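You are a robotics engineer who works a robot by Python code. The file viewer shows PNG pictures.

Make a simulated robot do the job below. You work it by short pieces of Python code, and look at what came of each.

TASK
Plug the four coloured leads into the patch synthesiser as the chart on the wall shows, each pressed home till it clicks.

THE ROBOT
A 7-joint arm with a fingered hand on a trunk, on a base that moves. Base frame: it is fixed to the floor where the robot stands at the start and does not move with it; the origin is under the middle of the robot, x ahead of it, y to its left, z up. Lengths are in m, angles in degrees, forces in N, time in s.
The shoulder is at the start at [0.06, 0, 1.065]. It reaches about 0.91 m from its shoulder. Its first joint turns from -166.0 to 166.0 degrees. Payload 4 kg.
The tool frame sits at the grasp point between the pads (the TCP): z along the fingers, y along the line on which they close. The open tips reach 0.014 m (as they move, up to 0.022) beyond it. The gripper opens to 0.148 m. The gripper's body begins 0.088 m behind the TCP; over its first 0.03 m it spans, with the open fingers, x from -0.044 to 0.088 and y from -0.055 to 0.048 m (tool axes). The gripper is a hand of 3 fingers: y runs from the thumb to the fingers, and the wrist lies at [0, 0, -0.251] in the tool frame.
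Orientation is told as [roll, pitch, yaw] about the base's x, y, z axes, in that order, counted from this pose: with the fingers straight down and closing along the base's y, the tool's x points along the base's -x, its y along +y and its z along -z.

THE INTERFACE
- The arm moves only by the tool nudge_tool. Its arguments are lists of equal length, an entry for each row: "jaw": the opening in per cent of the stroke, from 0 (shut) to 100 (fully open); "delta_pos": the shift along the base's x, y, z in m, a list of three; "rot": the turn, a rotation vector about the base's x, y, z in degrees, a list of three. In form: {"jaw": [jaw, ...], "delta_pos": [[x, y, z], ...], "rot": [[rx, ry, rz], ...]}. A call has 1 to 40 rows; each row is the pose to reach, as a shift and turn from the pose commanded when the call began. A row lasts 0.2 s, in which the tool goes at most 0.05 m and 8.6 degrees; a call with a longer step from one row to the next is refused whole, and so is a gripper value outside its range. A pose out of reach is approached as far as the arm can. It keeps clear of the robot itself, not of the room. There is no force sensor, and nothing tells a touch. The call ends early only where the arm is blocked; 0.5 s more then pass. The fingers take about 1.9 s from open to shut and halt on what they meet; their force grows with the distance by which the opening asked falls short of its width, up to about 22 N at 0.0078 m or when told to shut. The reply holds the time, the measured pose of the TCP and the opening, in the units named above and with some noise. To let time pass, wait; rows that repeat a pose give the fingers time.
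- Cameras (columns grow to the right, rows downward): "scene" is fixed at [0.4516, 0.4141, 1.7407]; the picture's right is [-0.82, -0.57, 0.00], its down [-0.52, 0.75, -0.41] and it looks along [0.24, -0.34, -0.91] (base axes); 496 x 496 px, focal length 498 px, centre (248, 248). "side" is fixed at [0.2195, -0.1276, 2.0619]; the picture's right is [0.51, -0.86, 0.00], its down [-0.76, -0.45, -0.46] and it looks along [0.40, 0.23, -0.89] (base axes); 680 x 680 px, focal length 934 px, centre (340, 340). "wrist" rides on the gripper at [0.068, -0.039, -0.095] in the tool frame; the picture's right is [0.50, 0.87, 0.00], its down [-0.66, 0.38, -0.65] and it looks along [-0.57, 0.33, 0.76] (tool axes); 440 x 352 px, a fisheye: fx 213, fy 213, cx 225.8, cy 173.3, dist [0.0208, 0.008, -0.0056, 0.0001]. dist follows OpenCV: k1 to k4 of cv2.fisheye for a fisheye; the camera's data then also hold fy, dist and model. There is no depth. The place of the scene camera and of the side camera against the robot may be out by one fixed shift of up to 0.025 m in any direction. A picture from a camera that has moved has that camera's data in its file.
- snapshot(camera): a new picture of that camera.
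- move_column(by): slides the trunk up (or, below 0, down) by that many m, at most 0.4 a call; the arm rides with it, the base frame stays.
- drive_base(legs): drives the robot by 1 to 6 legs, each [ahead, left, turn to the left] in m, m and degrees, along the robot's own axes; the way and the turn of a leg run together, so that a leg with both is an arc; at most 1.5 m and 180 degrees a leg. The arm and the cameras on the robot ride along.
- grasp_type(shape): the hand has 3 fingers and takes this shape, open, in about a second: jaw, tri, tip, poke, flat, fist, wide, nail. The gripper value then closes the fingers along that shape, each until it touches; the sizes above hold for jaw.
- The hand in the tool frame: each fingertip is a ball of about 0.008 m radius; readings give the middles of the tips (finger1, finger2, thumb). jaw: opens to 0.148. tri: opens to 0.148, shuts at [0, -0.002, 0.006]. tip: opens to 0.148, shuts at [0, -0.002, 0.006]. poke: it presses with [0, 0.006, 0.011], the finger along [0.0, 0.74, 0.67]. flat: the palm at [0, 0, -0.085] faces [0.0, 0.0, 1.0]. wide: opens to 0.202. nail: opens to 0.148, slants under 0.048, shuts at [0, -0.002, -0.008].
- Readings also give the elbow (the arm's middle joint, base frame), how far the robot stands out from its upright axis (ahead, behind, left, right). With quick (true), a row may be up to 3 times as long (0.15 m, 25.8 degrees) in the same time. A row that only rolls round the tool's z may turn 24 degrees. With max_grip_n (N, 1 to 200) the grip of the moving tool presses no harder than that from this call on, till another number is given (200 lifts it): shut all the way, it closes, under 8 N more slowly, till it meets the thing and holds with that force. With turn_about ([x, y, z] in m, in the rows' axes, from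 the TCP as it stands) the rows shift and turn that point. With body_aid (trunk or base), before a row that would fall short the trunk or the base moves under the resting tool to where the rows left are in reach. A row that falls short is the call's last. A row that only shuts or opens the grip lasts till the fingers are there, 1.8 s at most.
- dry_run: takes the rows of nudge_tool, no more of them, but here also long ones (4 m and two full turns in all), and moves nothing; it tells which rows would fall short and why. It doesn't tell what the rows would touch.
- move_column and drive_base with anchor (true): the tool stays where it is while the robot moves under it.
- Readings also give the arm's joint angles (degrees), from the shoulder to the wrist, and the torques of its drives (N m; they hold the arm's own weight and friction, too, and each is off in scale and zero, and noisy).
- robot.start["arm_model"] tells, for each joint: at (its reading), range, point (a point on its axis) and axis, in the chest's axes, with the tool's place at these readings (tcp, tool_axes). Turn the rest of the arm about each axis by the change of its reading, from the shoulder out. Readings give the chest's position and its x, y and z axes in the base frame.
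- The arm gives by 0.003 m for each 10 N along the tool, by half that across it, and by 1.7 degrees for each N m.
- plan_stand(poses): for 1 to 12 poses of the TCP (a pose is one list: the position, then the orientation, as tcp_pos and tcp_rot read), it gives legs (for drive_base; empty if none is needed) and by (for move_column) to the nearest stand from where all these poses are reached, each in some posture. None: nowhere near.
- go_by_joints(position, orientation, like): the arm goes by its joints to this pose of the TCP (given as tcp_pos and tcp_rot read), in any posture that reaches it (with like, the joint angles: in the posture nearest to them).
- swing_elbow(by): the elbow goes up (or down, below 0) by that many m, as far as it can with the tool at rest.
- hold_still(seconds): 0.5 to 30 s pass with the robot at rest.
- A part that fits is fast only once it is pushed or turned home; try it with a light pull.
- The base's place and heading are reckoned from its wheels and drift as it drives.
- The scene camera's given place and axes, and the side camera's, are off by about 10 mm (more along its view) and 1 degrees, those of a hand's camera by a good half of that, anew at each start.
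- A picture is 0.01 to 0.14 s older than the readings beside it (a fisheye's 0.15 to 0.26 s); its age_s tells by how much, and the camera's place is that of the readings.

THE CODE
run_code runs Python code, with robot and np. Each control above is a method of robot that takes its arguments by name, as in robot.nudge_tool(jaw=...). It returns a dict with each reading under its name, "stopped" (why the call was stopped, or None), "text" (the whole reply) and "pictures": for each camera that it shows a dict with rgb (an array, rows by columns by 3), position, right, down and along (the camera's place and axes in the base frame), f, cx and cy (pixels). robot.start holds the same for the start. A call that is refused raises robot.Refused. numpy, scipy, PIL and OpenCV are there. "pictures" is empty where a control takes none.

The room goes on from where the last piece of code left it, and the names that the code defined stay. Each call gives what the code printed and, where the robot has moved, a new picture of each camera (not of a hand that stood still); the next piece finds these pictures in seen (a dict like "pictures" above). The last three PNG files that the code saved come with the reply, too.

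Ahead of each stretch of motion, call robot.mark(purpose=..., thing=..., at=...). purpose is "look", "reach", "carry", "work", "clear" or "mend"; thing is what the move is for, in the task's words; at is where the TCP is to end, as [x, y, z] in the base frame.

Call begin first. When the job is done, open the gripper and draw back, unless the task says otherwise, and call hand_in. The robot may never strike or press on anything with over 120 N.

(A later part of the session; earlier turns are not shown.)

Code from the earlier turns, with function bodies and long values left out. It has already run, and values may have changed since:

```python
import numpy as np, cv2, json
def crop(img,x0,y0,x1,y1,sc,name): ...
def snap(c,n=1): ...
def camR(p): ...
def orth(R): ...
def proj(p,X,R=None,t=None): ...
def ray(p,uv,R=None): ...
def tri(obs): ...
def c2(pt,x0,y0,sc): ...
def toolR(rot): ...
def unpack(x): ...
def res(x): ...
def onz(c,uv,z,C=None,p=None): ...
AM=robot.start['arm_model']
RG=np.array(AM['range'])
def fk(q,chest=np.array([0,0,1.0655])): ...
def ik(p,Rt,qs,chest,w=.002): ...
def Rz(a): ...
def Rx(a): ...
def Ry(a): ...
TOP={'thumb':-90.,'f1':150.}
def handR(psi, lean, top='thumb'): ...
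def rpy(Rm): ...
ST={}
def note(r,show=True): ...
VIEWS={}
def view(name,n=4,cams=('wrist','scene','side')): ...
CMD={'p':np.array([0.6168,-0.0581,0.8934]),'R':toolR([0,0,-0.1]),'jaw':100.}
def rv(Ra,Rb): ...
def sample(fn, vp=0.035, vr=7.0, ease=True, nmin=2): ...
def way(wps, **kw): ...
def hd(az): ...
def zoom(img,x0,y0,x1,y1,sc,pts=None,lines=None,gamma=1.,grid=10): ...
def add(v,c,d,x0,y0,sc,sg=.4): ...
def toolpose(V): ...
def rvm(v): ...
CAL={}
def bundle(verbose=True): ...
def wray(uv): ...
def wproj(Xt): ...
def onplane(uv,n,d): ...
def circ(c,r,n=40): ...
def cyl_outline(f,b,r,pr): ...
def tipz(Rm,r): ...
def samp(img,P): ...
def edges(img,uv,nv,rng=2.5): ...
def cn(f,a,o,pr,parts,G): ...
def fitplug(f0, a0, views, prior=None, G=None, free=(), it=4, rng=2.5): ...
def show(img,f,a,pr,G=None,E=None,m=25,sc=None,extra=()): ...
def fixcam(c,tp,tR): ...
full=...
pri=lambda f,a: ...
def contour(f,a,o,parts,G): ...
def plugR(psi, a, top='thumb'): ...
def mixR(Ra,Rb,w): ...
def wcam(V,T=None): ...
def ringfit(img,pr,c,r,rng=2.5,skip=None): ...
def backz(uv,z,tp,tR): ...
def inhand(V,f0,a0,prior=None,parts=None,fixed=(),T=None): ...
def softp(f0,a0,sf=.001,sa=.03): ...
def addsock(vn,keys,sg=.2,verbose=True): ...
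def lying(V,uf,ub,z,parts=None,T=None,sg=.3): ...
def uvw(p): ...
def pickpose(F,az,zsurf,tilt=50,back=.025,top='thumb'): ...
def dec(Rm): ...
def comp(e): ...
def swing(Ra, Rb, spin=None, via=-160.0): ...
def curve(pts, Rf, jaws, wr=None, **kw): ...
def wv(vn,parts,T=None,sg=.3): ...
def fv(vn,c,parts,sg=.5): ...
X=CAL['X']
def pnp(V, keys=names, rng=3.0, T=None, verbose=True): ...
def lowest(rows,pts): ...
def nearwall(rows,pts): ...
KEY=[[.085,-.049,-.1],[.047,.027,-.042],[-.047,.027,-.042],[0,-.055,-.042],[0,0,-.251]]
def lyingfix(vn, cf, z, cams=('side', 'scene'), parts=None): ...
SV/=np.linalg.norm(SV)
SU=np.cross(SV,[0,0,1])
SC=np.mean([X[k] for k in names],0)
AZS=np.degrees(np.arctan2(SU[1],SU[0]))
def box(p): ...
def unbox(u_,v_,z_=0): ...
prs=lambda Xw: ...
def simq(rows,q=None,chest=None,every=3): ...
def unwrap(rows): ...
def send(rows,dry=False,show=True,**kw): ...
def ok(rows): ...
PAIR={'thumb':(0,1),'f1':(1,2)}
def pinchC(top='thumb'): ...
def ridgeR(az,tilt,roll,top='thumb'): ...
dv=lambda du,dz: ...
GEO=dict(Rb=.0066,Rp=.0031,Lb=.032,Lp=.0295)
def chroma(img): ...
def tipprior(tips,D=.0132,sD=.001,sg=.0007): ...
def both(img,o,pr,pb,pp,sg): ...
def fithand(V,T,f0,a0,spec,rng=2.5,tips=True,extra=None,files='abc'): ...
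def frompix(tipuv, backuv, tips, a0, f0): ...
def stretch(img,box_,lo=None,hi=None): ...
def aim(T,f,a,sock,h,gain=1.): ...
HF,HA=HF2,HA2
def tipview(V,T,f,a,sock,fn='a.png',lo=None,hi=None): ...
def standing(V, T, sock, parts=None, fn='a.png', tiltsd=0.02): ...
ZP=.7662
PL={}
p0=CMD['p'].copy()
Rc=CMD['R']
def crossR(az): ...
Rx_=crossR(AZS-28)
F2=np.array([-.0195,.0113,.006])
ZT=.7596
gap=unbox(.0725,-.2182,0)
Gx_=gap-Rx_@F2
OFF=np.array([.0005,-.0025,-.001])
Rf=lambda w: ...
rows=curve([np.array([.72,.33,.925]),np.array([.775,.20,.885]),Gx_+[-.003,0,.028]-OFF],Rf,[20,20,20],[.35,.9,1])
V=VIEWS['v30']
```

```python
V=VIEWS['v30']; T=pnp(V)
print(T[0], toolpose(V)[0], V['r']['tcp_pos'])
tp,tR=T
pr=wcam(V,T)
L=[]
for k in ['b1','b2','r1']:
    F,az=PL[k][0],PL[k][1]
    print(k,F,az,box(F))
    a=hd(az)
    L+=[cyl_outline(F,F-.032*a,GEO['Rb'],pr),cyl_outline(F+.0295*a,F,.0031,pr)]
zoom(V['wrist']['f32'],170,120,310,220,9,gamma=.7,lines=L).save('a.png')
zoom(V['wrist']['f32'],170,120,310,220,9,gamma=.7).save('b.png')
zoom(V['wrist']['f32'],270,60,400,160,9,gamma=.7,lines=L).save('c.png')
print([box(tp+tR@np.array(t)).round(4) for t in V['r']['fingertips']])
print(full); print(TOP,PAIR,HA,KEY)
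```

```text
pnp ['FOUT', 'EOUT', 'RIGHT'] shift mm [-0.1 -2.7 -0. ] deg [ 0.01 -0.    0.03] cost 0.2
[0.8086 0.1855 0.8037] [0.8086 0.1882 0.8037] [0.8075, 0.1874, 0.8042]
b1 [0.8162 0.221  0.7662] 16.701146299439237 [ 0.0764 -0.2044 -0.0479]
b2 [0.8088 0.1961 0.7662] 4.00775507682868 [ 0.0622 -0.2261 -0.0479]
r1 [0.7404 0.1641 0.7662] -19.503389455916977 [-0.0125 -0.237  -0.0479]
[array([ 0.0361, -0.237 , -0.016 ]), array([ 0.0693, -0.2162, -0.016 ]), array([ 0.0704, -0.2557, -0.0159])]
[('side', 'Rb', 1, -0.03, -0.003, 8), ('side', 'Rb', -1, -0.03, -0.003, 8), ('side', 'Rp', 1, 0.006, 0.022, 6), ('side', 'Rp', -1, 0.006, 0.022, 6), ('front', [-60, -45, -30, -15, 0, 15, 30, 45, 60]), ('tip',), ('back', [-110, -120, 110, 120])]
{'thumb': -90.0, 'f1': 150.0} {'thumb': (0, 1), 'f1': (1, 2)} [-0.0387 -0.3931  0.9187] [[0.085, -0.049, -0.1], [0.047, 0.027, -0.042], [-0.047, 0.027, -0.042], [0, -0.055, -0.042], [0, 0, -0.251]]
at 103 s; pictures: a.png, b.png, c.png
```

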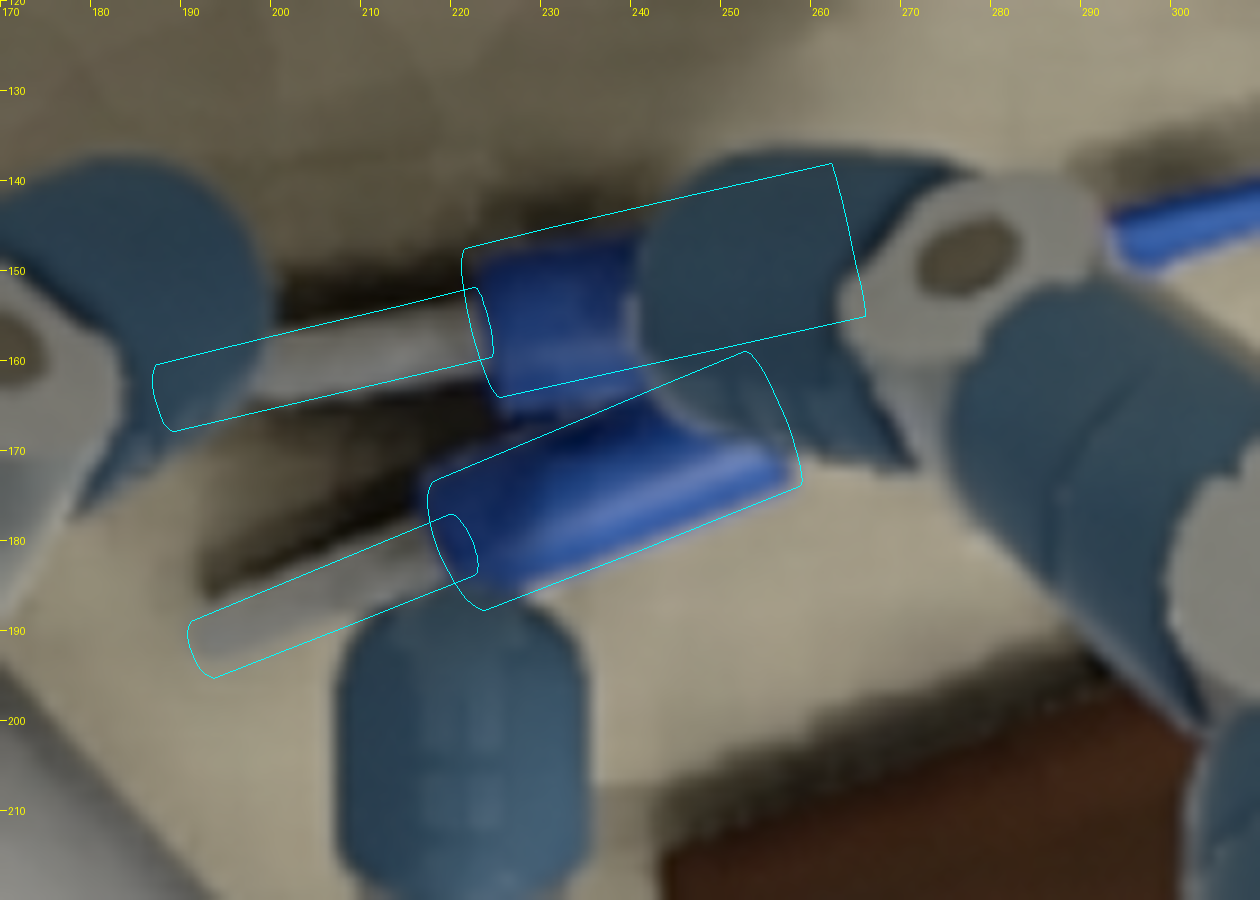

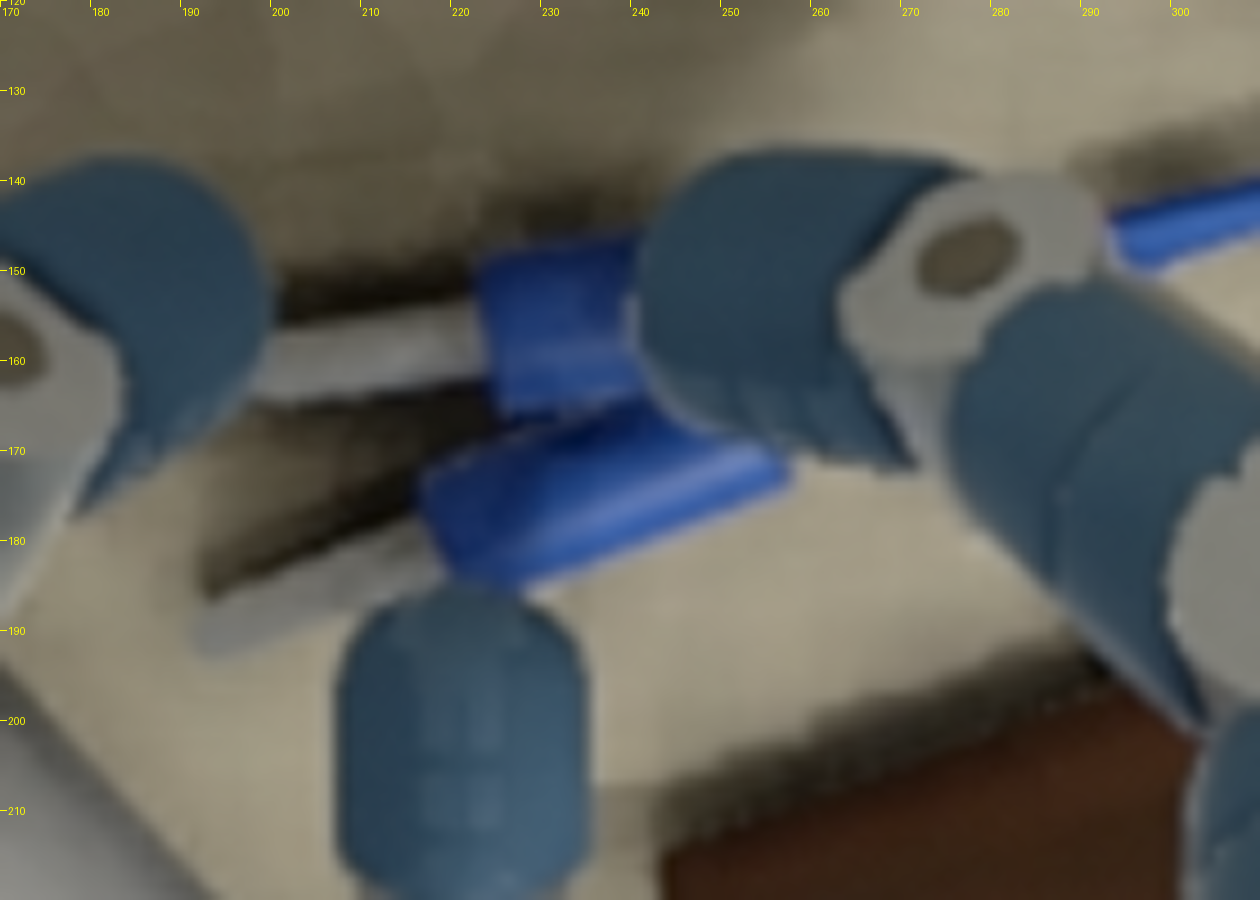

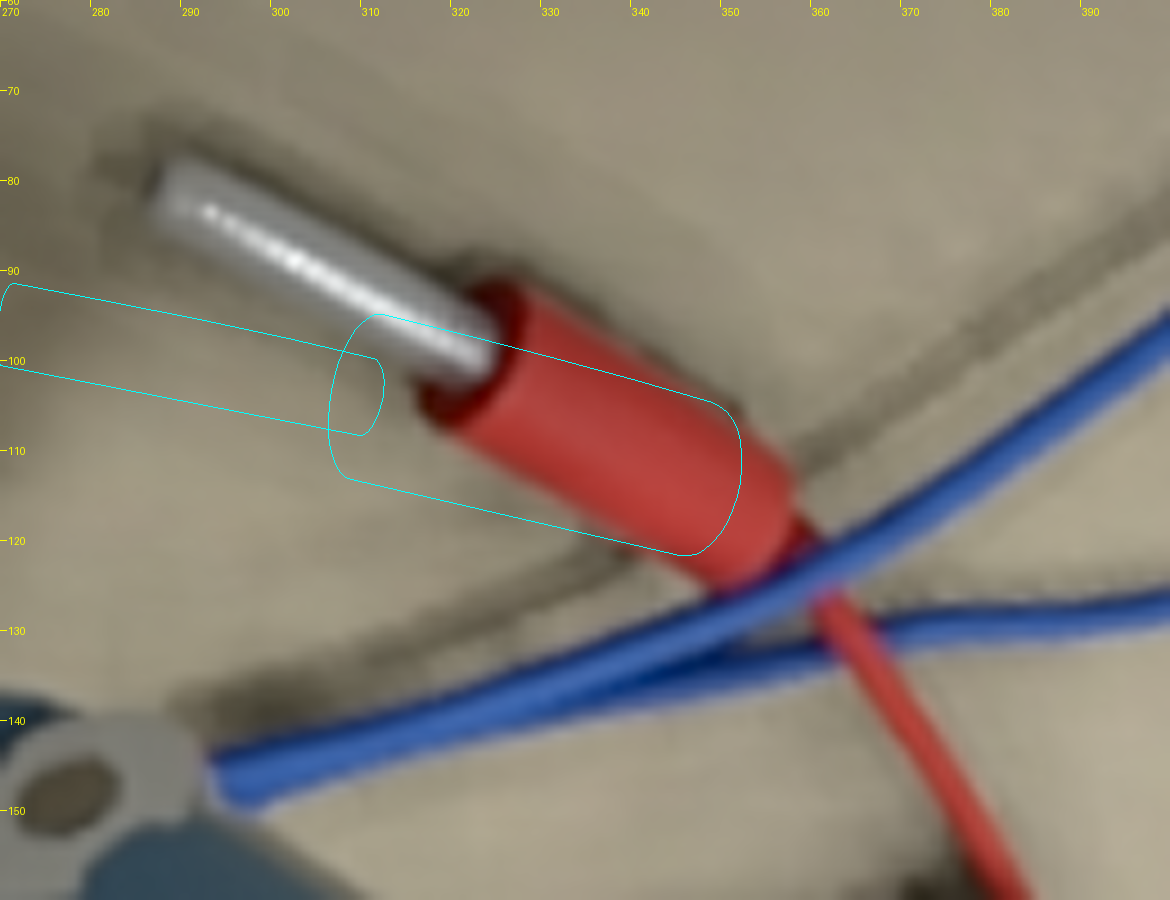

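```python
pb2=[('side','Rb',1,-.012,-.003,4),('side','Rb',-1,-.008,-.003,3),('side','Rp',1,.004,.018,6),('side','Rp',-1,.004,.018,6),('front',[-60,-45,-30,30,45,60])]
F2,az2,im2=lying(V,np.array([224.,157.]),np.array([266.,150.]),ZP,parts=pb2,T=T); im2.save('a.png')
pb1=[('side','Rb',1,-.016,-.003,6),('side','Rb',-1,-.016,-.003,6),('side','Rp',1,.010,.025,6),('side','Rp',-1,.014,.025,6),('front',[-60,-45,-30,30,45]),('tip',)]
F1,az1,im1=lying(V,np.array([220.,179.]),np.array([254.,165.]),ZP,parts=pb1,T=T); im1.save('b.png')
Fr,azr,imr=lying(V,np.array([322.5,99.]),np.array([354.,119.]),ZP,T=T); imr.save('c.png')
print(box(F1),az1-AZS,box(F2),az2-AZS,box(Fr),azr-AZS)
```

```text
front [0.8083 0.1975 0.7662] az -0.8 cost 15.3
front [0.8165 0.2199 0.7662] az 15.6 cost 22.5
front [0.7312 0.1615 0.7662] az -34.6 cost 64.6
[ 0.0764 -0.2055 -0.0479] -1.1168140764439265 [ 0.0621 -0.2246 -0.0479] -17.50645914935548 [-0.0221 -0.2369 -0.0479] -51.25791681801765
at 103 s; pictures: a.png, b.png, c.png
```

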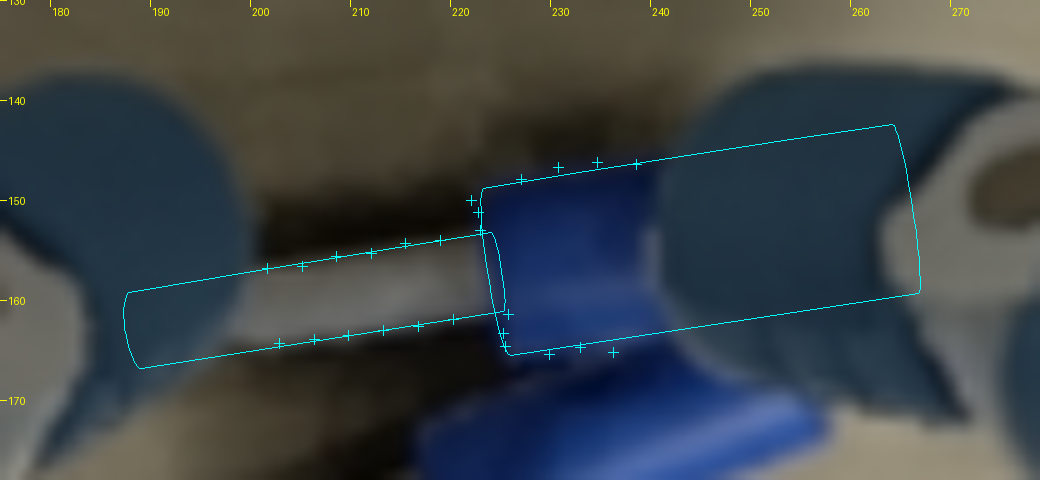

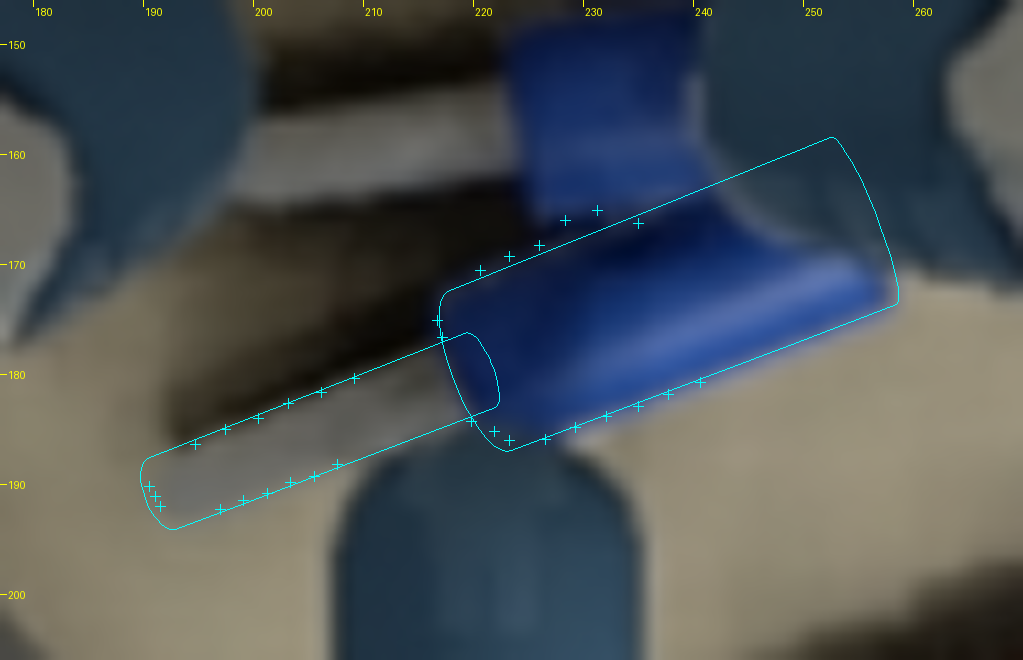

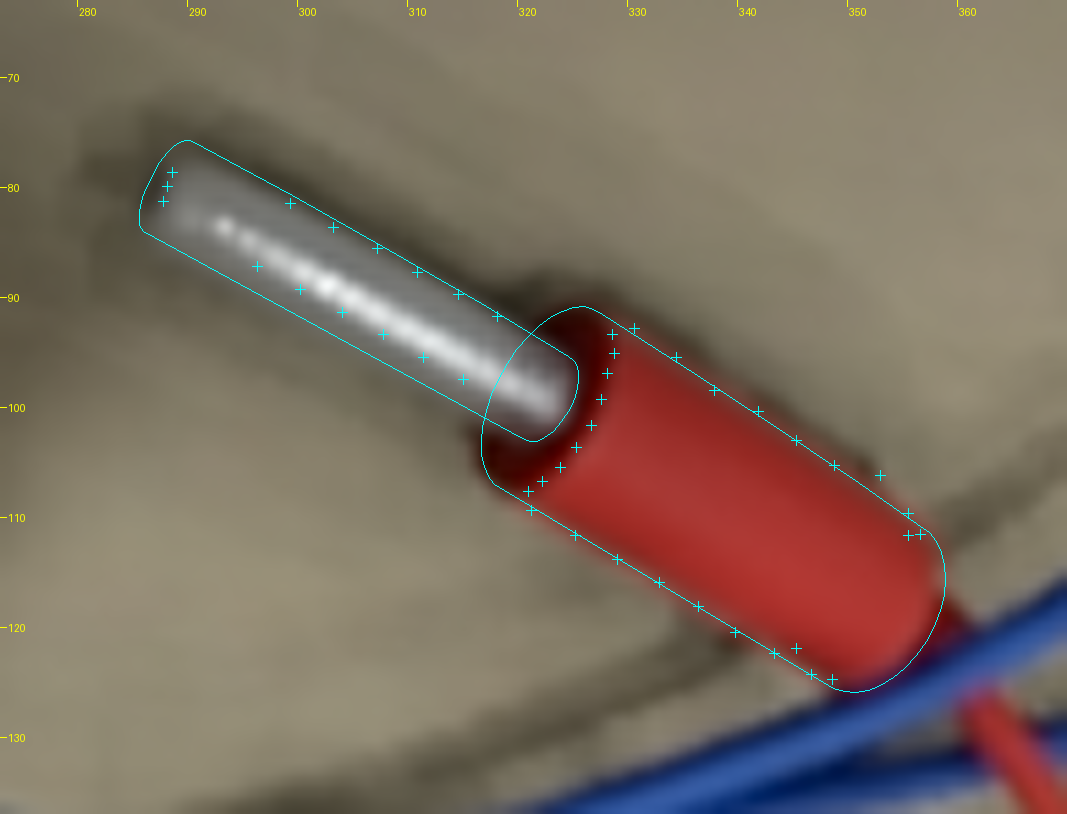

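```python
PL['b1']=(F1,az1); PL['b2']=(F2,az2); PL['r1']=(Fr,azr)
print('Gx',uvw(Gx_),box(Gx_), uvw(unbox(.0694,-.2389)))
print({k:v for k,v in ST['r'].items() if k not in('pictures','text')})
print(RG)
def seatpose(edge_pt,az,inside=0.,h=.009,tilt=55,roll=32,top='thumb',pc=np.array([0,.0041,.0031])):
    Rr=ridgeR(az,tilt,roll,top); inw=hd(az+90)
    return edge_pt+inside*inw+[0,0,h]-Rr@pc,Rr
def chain(poses,q,chest,n=12,pr=True):
    out=[];worst=0
    for (pa,Ra),(pb,Rb) in zip(poses,poses[1:]):
        mx=0
        for w in np.linspace(0,1,n+1)[1:]:
            qn,e=ik(pa+(pb-pa)*w,mixR(Ra,Rb,w),q,chest); mx=max(mx,np.abs(qn-q).max()); q=qn; worst=max(worst,e)
        out.append(q.copy())
        if pr: print('  ',q.round(0),'maxstep',round(mx,1),'err',round(worst,2))
    return out,worst
q_=np.array(ST['r']['joint angles'],float); ch=np.array(ST['r']['chest position'])
Pb=pickpose(unbox(.05,-.355,ZP-SC[2]),-25,ZT,55,back=.022)
Ps=seatpose(unbox(-.04,-.152,.003),AZS)
Pu=(X['FIN']+[0,0,.07],plugR(-120,HA))
for dc in [(0,0,0),(0,0,-.1),(0,-.12,0),(0,-.12,-.1),(-.05,-.15,-.05),(0,0,.1),(0,0,.2)]:
    print(dc); chain([(CMD['p'],CMD['R']),Pb,Ps,Pu],q_,ch+dc)
```

```text
Gx [-0.0648  0.4124  0.7751] [ 0.062  -0.2381 -0.039 ] [-0.0573  0.4121  0.8141]
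{'stopped': None, 'time_s': 102.7, 'tcp_pos': [0.8075, 0.1874, 0.8042], 'tcp_rot': [0.2, -0.1, 48.5], 'width': 0.0305, 'shape': 'jaw', 'fingertips': [[0.0198, 0.0113, 0.0057], [-0.0194, 0.0115, 0.0056], [0.0005, -0.0227, 0.0054]], 'joint angles': [-1.4, 36.7, 8.2, 60.1, -4.8, 83.6, -130.1], 'joint torques': [0.57, -17.56, 0.54, -6.08, -0.06, -0.04, 0.08], 'elbow': [0.4882, 0.1438, 1.0541], "joints allow a turn about the tool's z of": [330.0, -50.0], 'trunk travel left (down, up)': [-0.242, 0.348], 'robot x, y, heading': [0.1961, 0.132, -0.2], 'stands out': [0.668, 0.323, 0.328, 0.306], 'chest position': [0.1962, 0.1334, 0.8057], 'chest axes': [[1.0, -0.0024, -0.0001], [0.0024, 1.0, -0.0001], [0.0001, 0.0001, 1.0]]}
[[-164.  164.]
 [ -84.  118.]
 [-147.  147.]
 [   2.  147.]
 [-164.  164.]
 [-115.  115.]
 [-172.  172.]]
(0, 0, 0)
   [ -17.   14.  -13.  120. -101.   22.  -58.] maxstep 22.8 err 0.0
   [  98.   36.  109.  139. -164.    0.  -18.] maxstep 71.2 err 0.03
   [ 108.  -31.  106.   82. -129.  -80.  118.] maxstep 64.6 err 1.61
(0, 0, -0.1)
   [  -7.    5.   -3.  111.  -64.   27. -100.] maxstep 16.8 err 0.0
   [ -70.  -34.  -53.  127.   -1.   17. -172.] maxstep 14.7 err 0.0
   [-38.  20. -22.  60.  24.  86. -40.] maxstep 15.2 err 0.0
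(0, -0.12, 0)
   [-33.  18. -13. 114. -82.  34. -65.] maxstep 13.1 err 0.0
   [-102.  -20.  -73.  137. -164.   11.    1.] maxstep 50.4 err 0.02
   [-164.  -47.  -90.   81.  -49.   65.    9.] maxstep 61.5 err 3.53
(0, -0.12, -0.1)
   [-26.  10.  -5. 105. -64.  41. -90.] maxstep 37.7 err 0.01
   [ -73.  -19.  -43.  125.   -8.    9. -149.] maxstep 9.4 err 0.01
   [-42.  36. -17.  32.  24.  93. -25.] maxstep 17.2 err 0.01
(-0.05, -0.15, -0.05)
   [-38.  23. -18.  98. -62.  35. -87.] maxstep 47.4 err 1.55
   [  64.   13.   93.  122.  -12.   -1. -147.] maxstep 52.3 err 1.55
   [-31.  53.  40.  13. -25.  94. -17.] maxstep 28.2 err 1.55
(0, 0, 0.1)
   [ -16.   27.  -13.  124. -133.   28.  -20.] maxstep 48.5 err 0.01
   [  79.   51.   87.  146. -164.   19.  -35.] maxstep 24.6 err 0.01
   [ 29.  43.  80.  96. -40.  56.  -3.] maxstep 25.6 err 0.01
(0, 0, 0.2)
   [ -53.   65.  -57.  122.   -8.  -28. -111.] maxstep 34.7 err 0.0
   [ -41.   47.  -50.  145.  -45.  -83. -115.] maxstep 5.2 err 0.0
   [  6.  31.  38. 104.  -6.  33. -30.] maxstep 35.3 err 0.01
at 103 s; pictures: none, as the robot has not moved
```

```python
tp,tR=T
f2now=tp+tR@np.array(V['r']['fingertips'][1])
f2goal=unbox(.080,-.219); f2goal[2]=ZT+.0087
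c0=CMD['p']+(f2goal-f2now); R_=CMD['R']; print(c0)
sh=-.005*SU-.004*SV
robot.mark(purpose='mend',thing='blue lead',at=[float(x) for x in c0+sh])
rows=[(c0+[0,0,.022]-.003*SU,R_,20),(c0+[0,0,.013],R_,20),(c0+[0,0,.005],R_,20),(c0,R_,20),(c0+.4*sh,R_,16),(c0+sh,R_,11),(c0+sh,R_,5),(c0+sh,R_,5)]
if ok(rows):
    r=send(rows,max_grip_n=8)
    V=view('v31'); T=pnp(V)
    zoom(V['wrist']['f32'],150,100,330,240,7,gamma=.7).save('a.png')
    print([box(T[0]+T[1]@np.array(t)).round(4) for t in V['r']['fingertips']])
```

```text
[0.8196 0.1873 0.7743]
every row is in reach
t 105.1 err mm [-0.6  0.8 -1. ] deg [ 0.2  0.1 -0.3] w 0.0198 tips [[10.1, 4.1, 2.9], [-11.3, 3.7, 3.7], [0.0, -11.5, 1.4]] 
  q [-0.6, 38.7, 8.2, 61.9, -5.0, 79.8, -130.7] tau [0.63, -16.7, 0.15, -5.86, -0.24, -0.11, 0.05]
pnp ['EOUT', 'RIGHT'] shift mm [ 1.4 -1.2 -0.1] deg [-0.01 -0.01 -0.11] cost 0.2
[array([ 0.0552, -0.2451, -0.0442]), array([ 0.0737, -0.2342, -0.0449]), array([ 0.072 , -0.2531, -0.0427])]
at 105 s; pictures: scene, wrist, side, a.png
```

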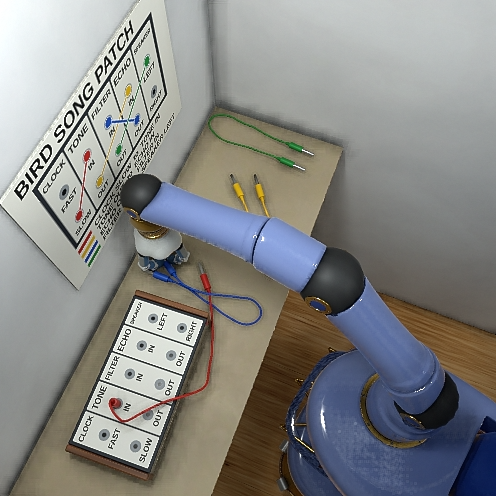

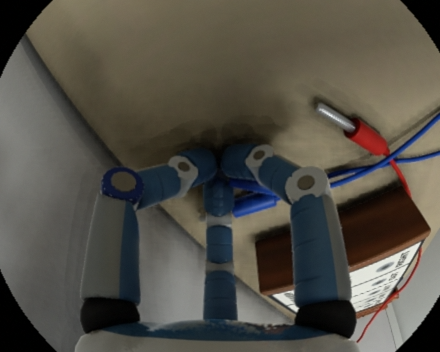

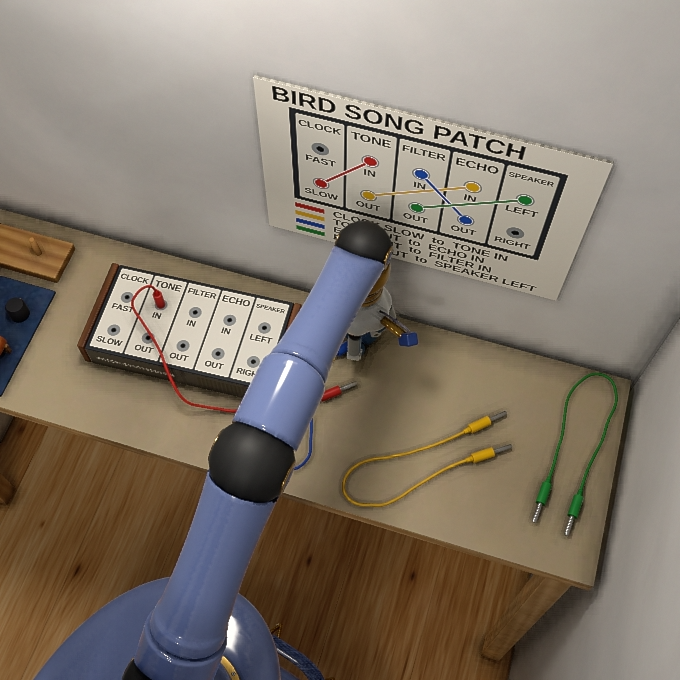

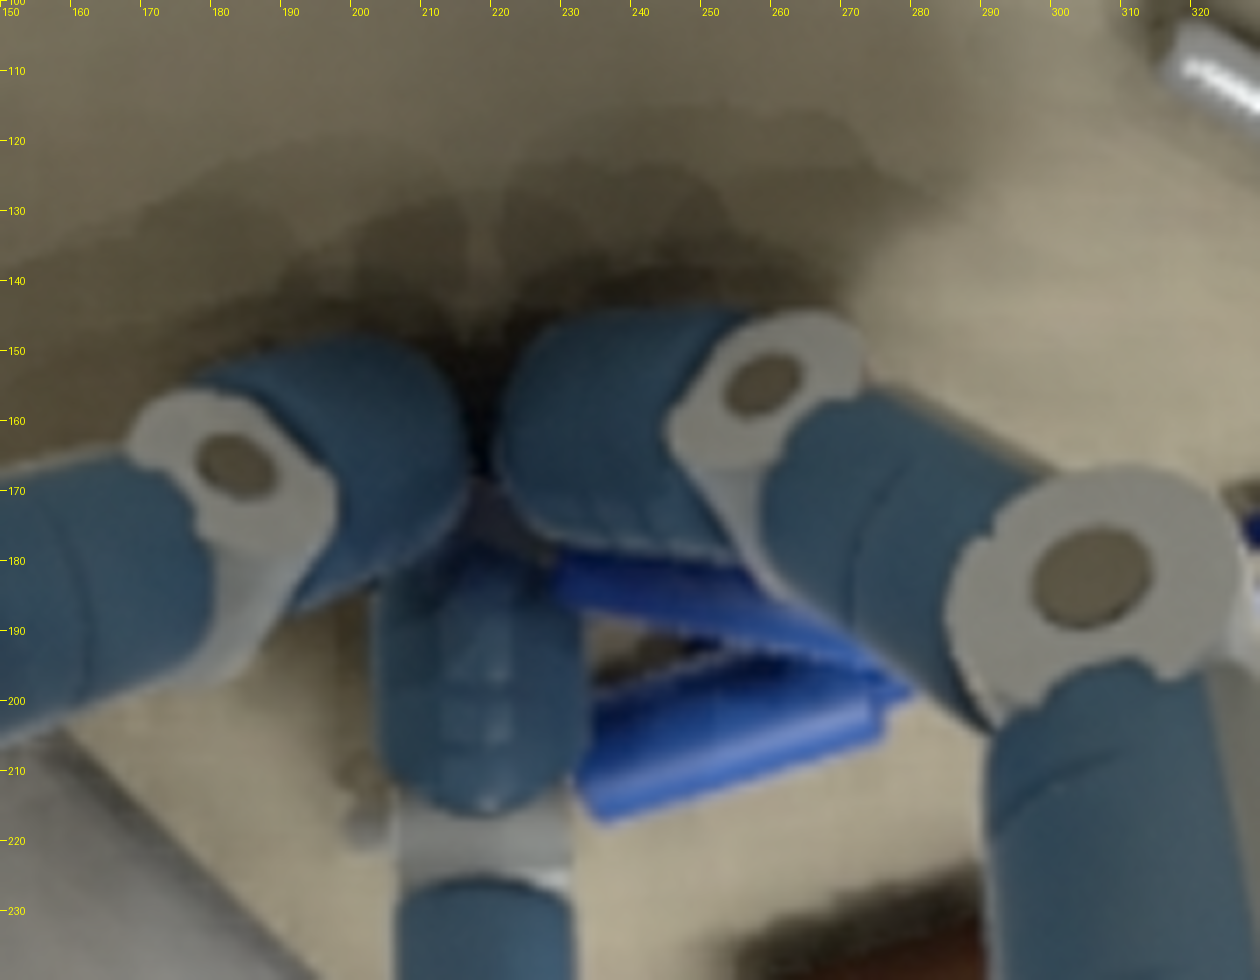

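```python
c1=CMD['p'].copy(); zlow=c1[2]
goal=unbox(.055,-.355); goal[2]=zlow
robot.mark(purpose='mend',thing='blue lead',at=[float(x) for x in goal])
d=goal-c1
rows=[(c1+[0,0,.004],R_,5),(c1+[0,0,.012]+.01*d,R_,5),(c1+[0,0,.025]+.05*d,R_,5),(c1+[0,0,.04]+.15*d,R_,5),(c1+[0,0,.05]+.3*d,R_,5),(c1+[0,0,.053]+.45*d,R_,5)]
r=send(rows)
V=view('v32')
zoom(V['wrist']['f32'],120,40,440,280,4,gamma=.7,grid=20).save('a.png')
zoom(V['scene']['f32'],120,210,290,350,7,gamma=.8).save('b.png')
```

```text
t 106.8 err mm [-0.7 -1.1 -0.8] deg [0.2 0.1 0.2] w 0.0072 tips [[10.1, 5.1, 5.2], [-8.8, 5.7, 6.1], [-0.3, -11.5, 5.2]] 
  q [3.9, 40.9, 8.1, 48.7, -5.1, 90.7, -136.8] tau [-0.25, -18.28, 0.38, -6.04, -0.13, -0.08, 0.08]
at 107 s; pictures: scene, wrist, side, a.png, b.png
```

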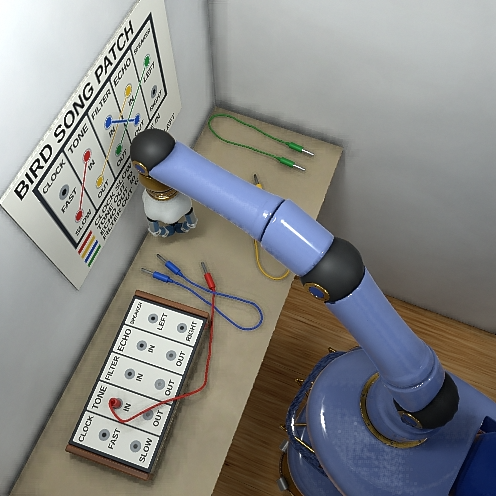

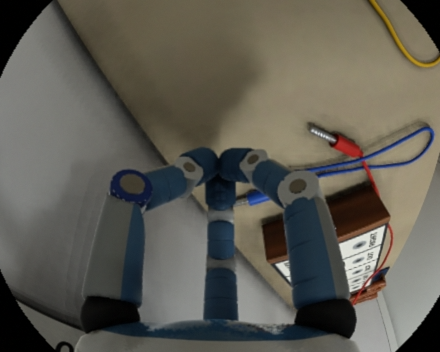

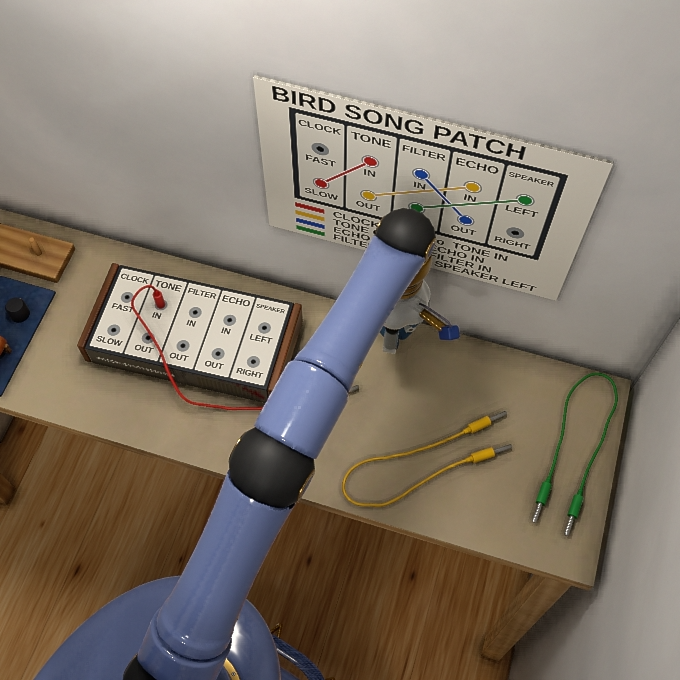

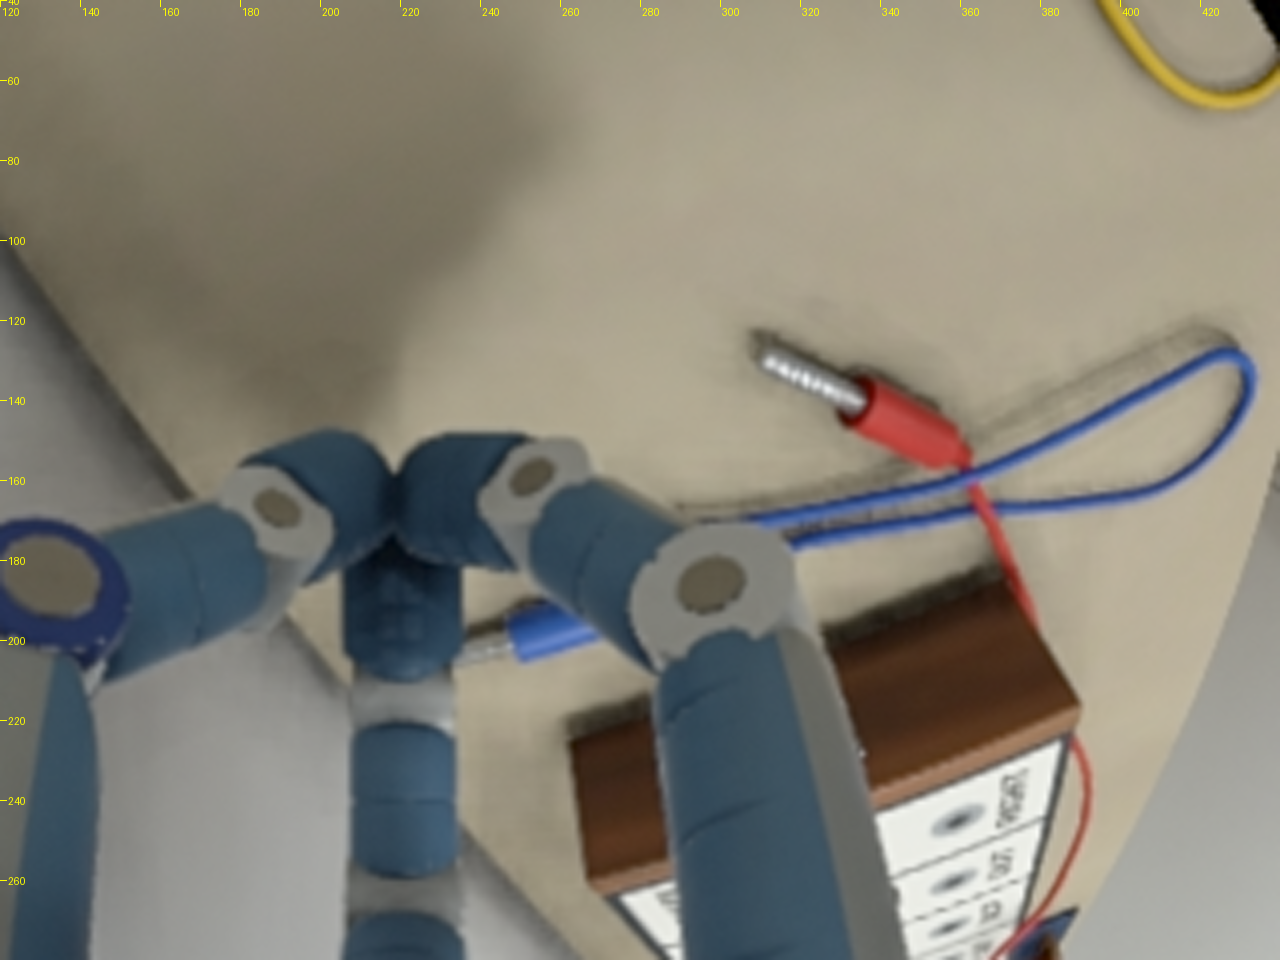

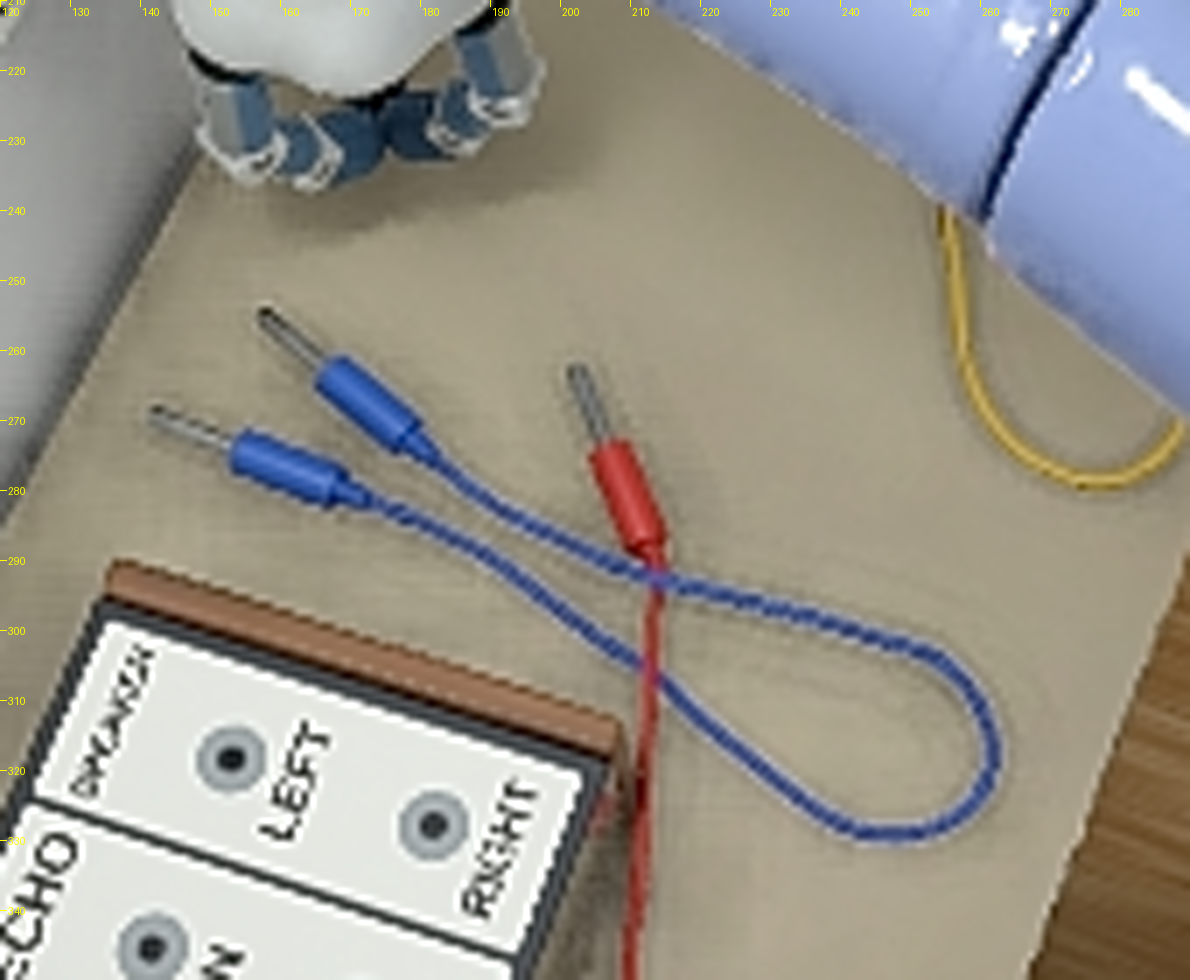

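```python
V=VIEWS['v32']; T=pnp(V)
cc=lambda x,y:c2((x,y),120,210,7)
Fb2,azb2,ims=lyingfix('v32',('scene',cc(325,372),cc(410,440)),ZP,cams=('scene',)); ims[0].save('a.png')
Fb1,azb1,ims=lyingfix('v32',('scene',cc(237,448),cc(338,488)),ZP,cams=('scene',)); ims[0].save('b.png')
Fr1,azr1,ims=lyingfix('v32',('scene',cc(611,448),cc(648,548)),ZP,cams=('scene',))
Fr,azr,imr=lying(V,c2((860,403),120,40,4),c2((955,450),120,40,4),ZP,T=T); imr.save('c.png')
for F_,a_ in[(Fb1,azb1),(Fb2,azb2),(Fr1,azr1),(Fr,azr)]: print(box(F_),a_-AZS,box(F_-.032*hd(a_)))
print(AM.keys())
print(robot.start.keys())
```

```text
pnp ['TOUT', 'FOUT', 'RIGHT'] shift mm [ 1.6 -0.7 -0.1] deg [-0.01 -0.01  0.04] cost 0.3
front [0.8089 0.1849 0.7662] [-0.0678  0.4135  0.7662] az -5.9 cost 2.4
front [0.8157 0.219  0.7662] [-0.0534  0.4452  0.7662] az 10.9 cost 8.8
front [0.7266 0.1576 0.7662] [-0.1541  0.4059  0.7662] az -32.6 cost 1.3
front [0.7271 0.1574 0.7662] az -32.8 cost 66.4
[ 0.0753 -0.2061 -0.0479] -5.820306484128004 [ 0.0435 -0.2029 -0.0479]
[ 0.0591 -0.2368 -0.0479] -22.63523521535349 [ 0.0295 -0.2245 -0.0479]
[-0.0276 -0.2393 -0.0479] -49.34432410016255 [-0.0485 -0.215  -0.0479]
[-0.0272 -0.2396 -0.0479] -49.49408123548004 [-0.048  -0.2153 -0.0479]
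dict_keys(['at', 'range', 'point', 'axis', 'slides', 'tcp', 'tool_axes'])
dict_keys(['stopped', 'text', 'time_s', 'tcp_pos', 'tcp_rot', 'width', 'shape', 'fingertips', 'joint angles', 'joint torques', 'elbow', 'trunk travel left (down, up)', 'robot x, y, heading', 'stands out', 'chest position', 'chest axes', 'pictures', 'arm_model'])
at 107 s; pictures: a.png, b.png, c.png
```

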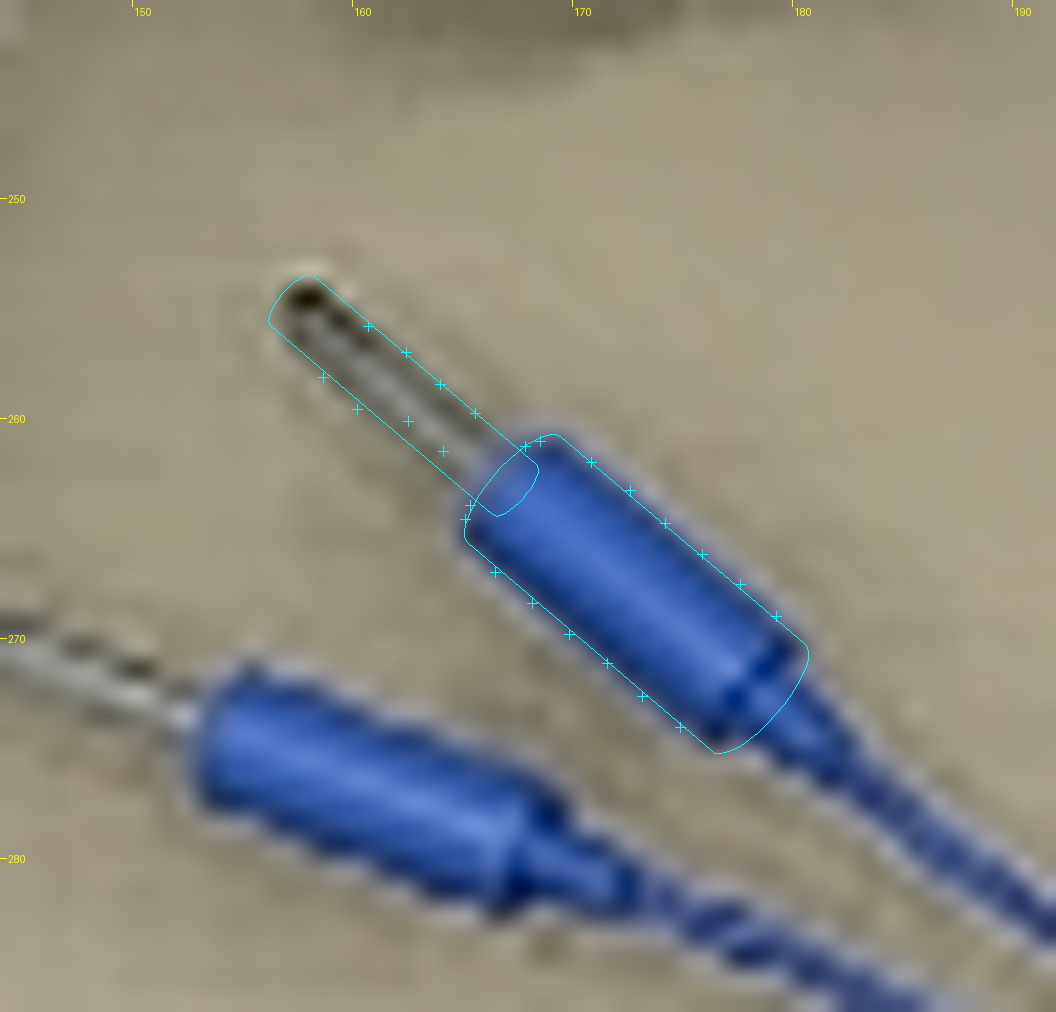

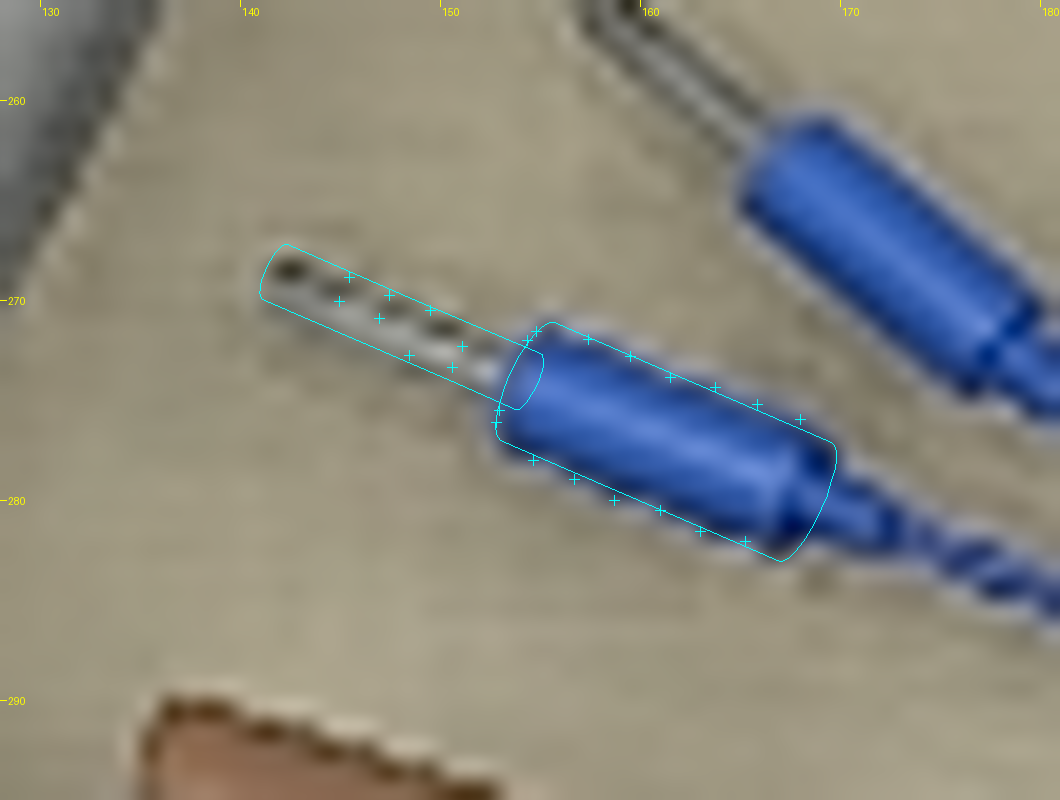

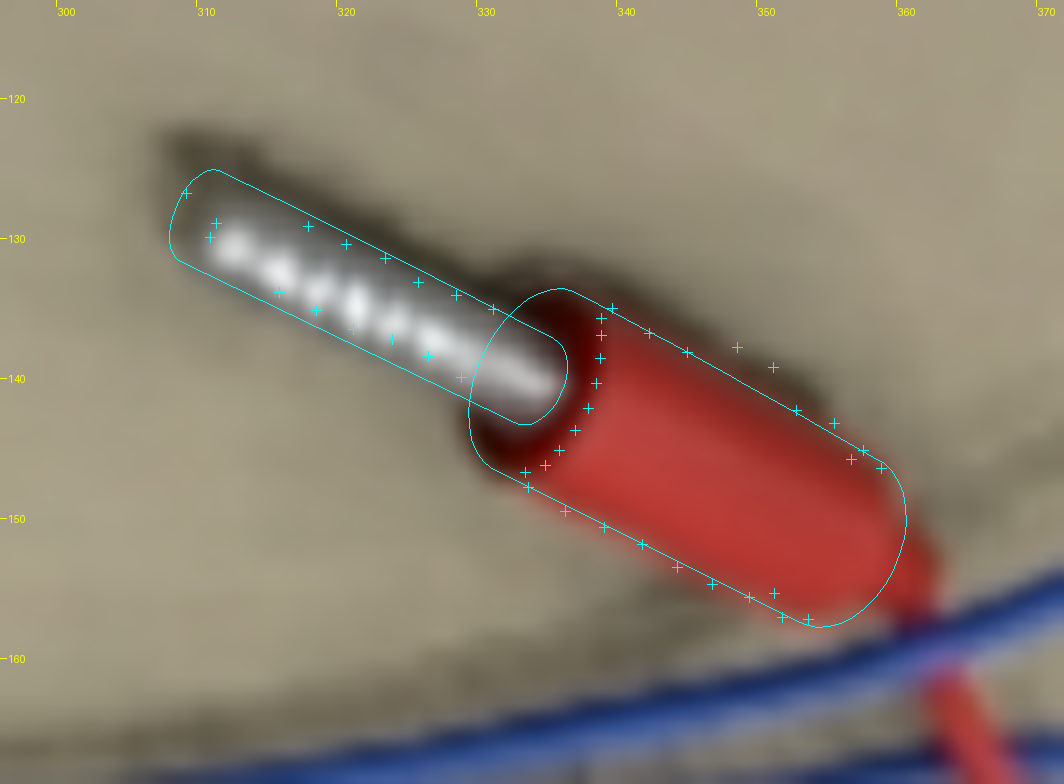

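```python
PL['b1']=(Fb1,azb1); PL['b2']=(Fb2,azb2); PL['r1']=(Fr,azr)
print([uvw(T[0]+T[1]@np.array(t)).round(3) for t in [[.079,.049,.006],[-.079,.049,.006],[0,-.09,.006]]])
Gn=Fb2-.014*hd(azb2); Rn=crossR(azb2)
robot.mark(purpose='mend',thing='blue lead',at=[float(Gn[0]),float(Gn[1]),float(ZT+.012)])
r=note(robot.grasp_type(shape='nail')); print(r['text'])
CMD['jaw']=100.
```

```text
[array([-0.155,  0.35 ,  0.82 ]), array([-0.026,  0.442,  0.82 ]), array([-0.01 ,  0.283,  0.82 ])]
t 107.7 tcp [0.8267, 0.1315, 0.8258] [0.1, 0.0, 48.9] w 0.1408 stopped None
 tips [[0.0683, 0.0382, 0.008], [-0.0686, 0.0401, 0.0064], [-0.0006, -0.0789, 0.007]] 
 q [3.8, 41.0, 8.1, 48.6, -5.2, 90.8, -136.8] tau [0.15, -18.34, 0.58, -6.08, -0.05, -0.06, 0.06] 
 base [0.1961, 0.132, -0.2] chest [0.1962, 0.1334, 0.8057]
time_s: 107.7
tcp_pos: [0.8267, 0.1315, 0.8258]
tcp_rot: [0.1, 0.0, 48.9]
width: 0.1408
shape: nail
fingertips: [[0.0683, 0.0382, 0.008], [-0.0686, 0.0401, 0.0064], [-0.0006, -0.0789, 0.007]]
joint angles: [3.8, 41.0, 8.1, 48.6, -5.2, 90.8, -136.8]
joint torques: [0.15, -18.34, 0.58, -6.08, -0.05, -0.06, 0.06]
elbow: [0.5063, 0.1205, 1.0376]
trunk travel left (down, up): [-0.242, 0.348]
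robot x, y, heading: [0.1961, 0.132, -0.2]
stands out: [0.703, 0.323, 0.328, 0.306]
chest position: [0.1962, 0.1334, 0.8057]
chest axes: [[1.0, -0.0024, -0.0001], [0.0024, 1.0, -0.0001], [0.0001, 0.0001, 1.0]]
at 108 s; pictures: scene, wrist, side
```

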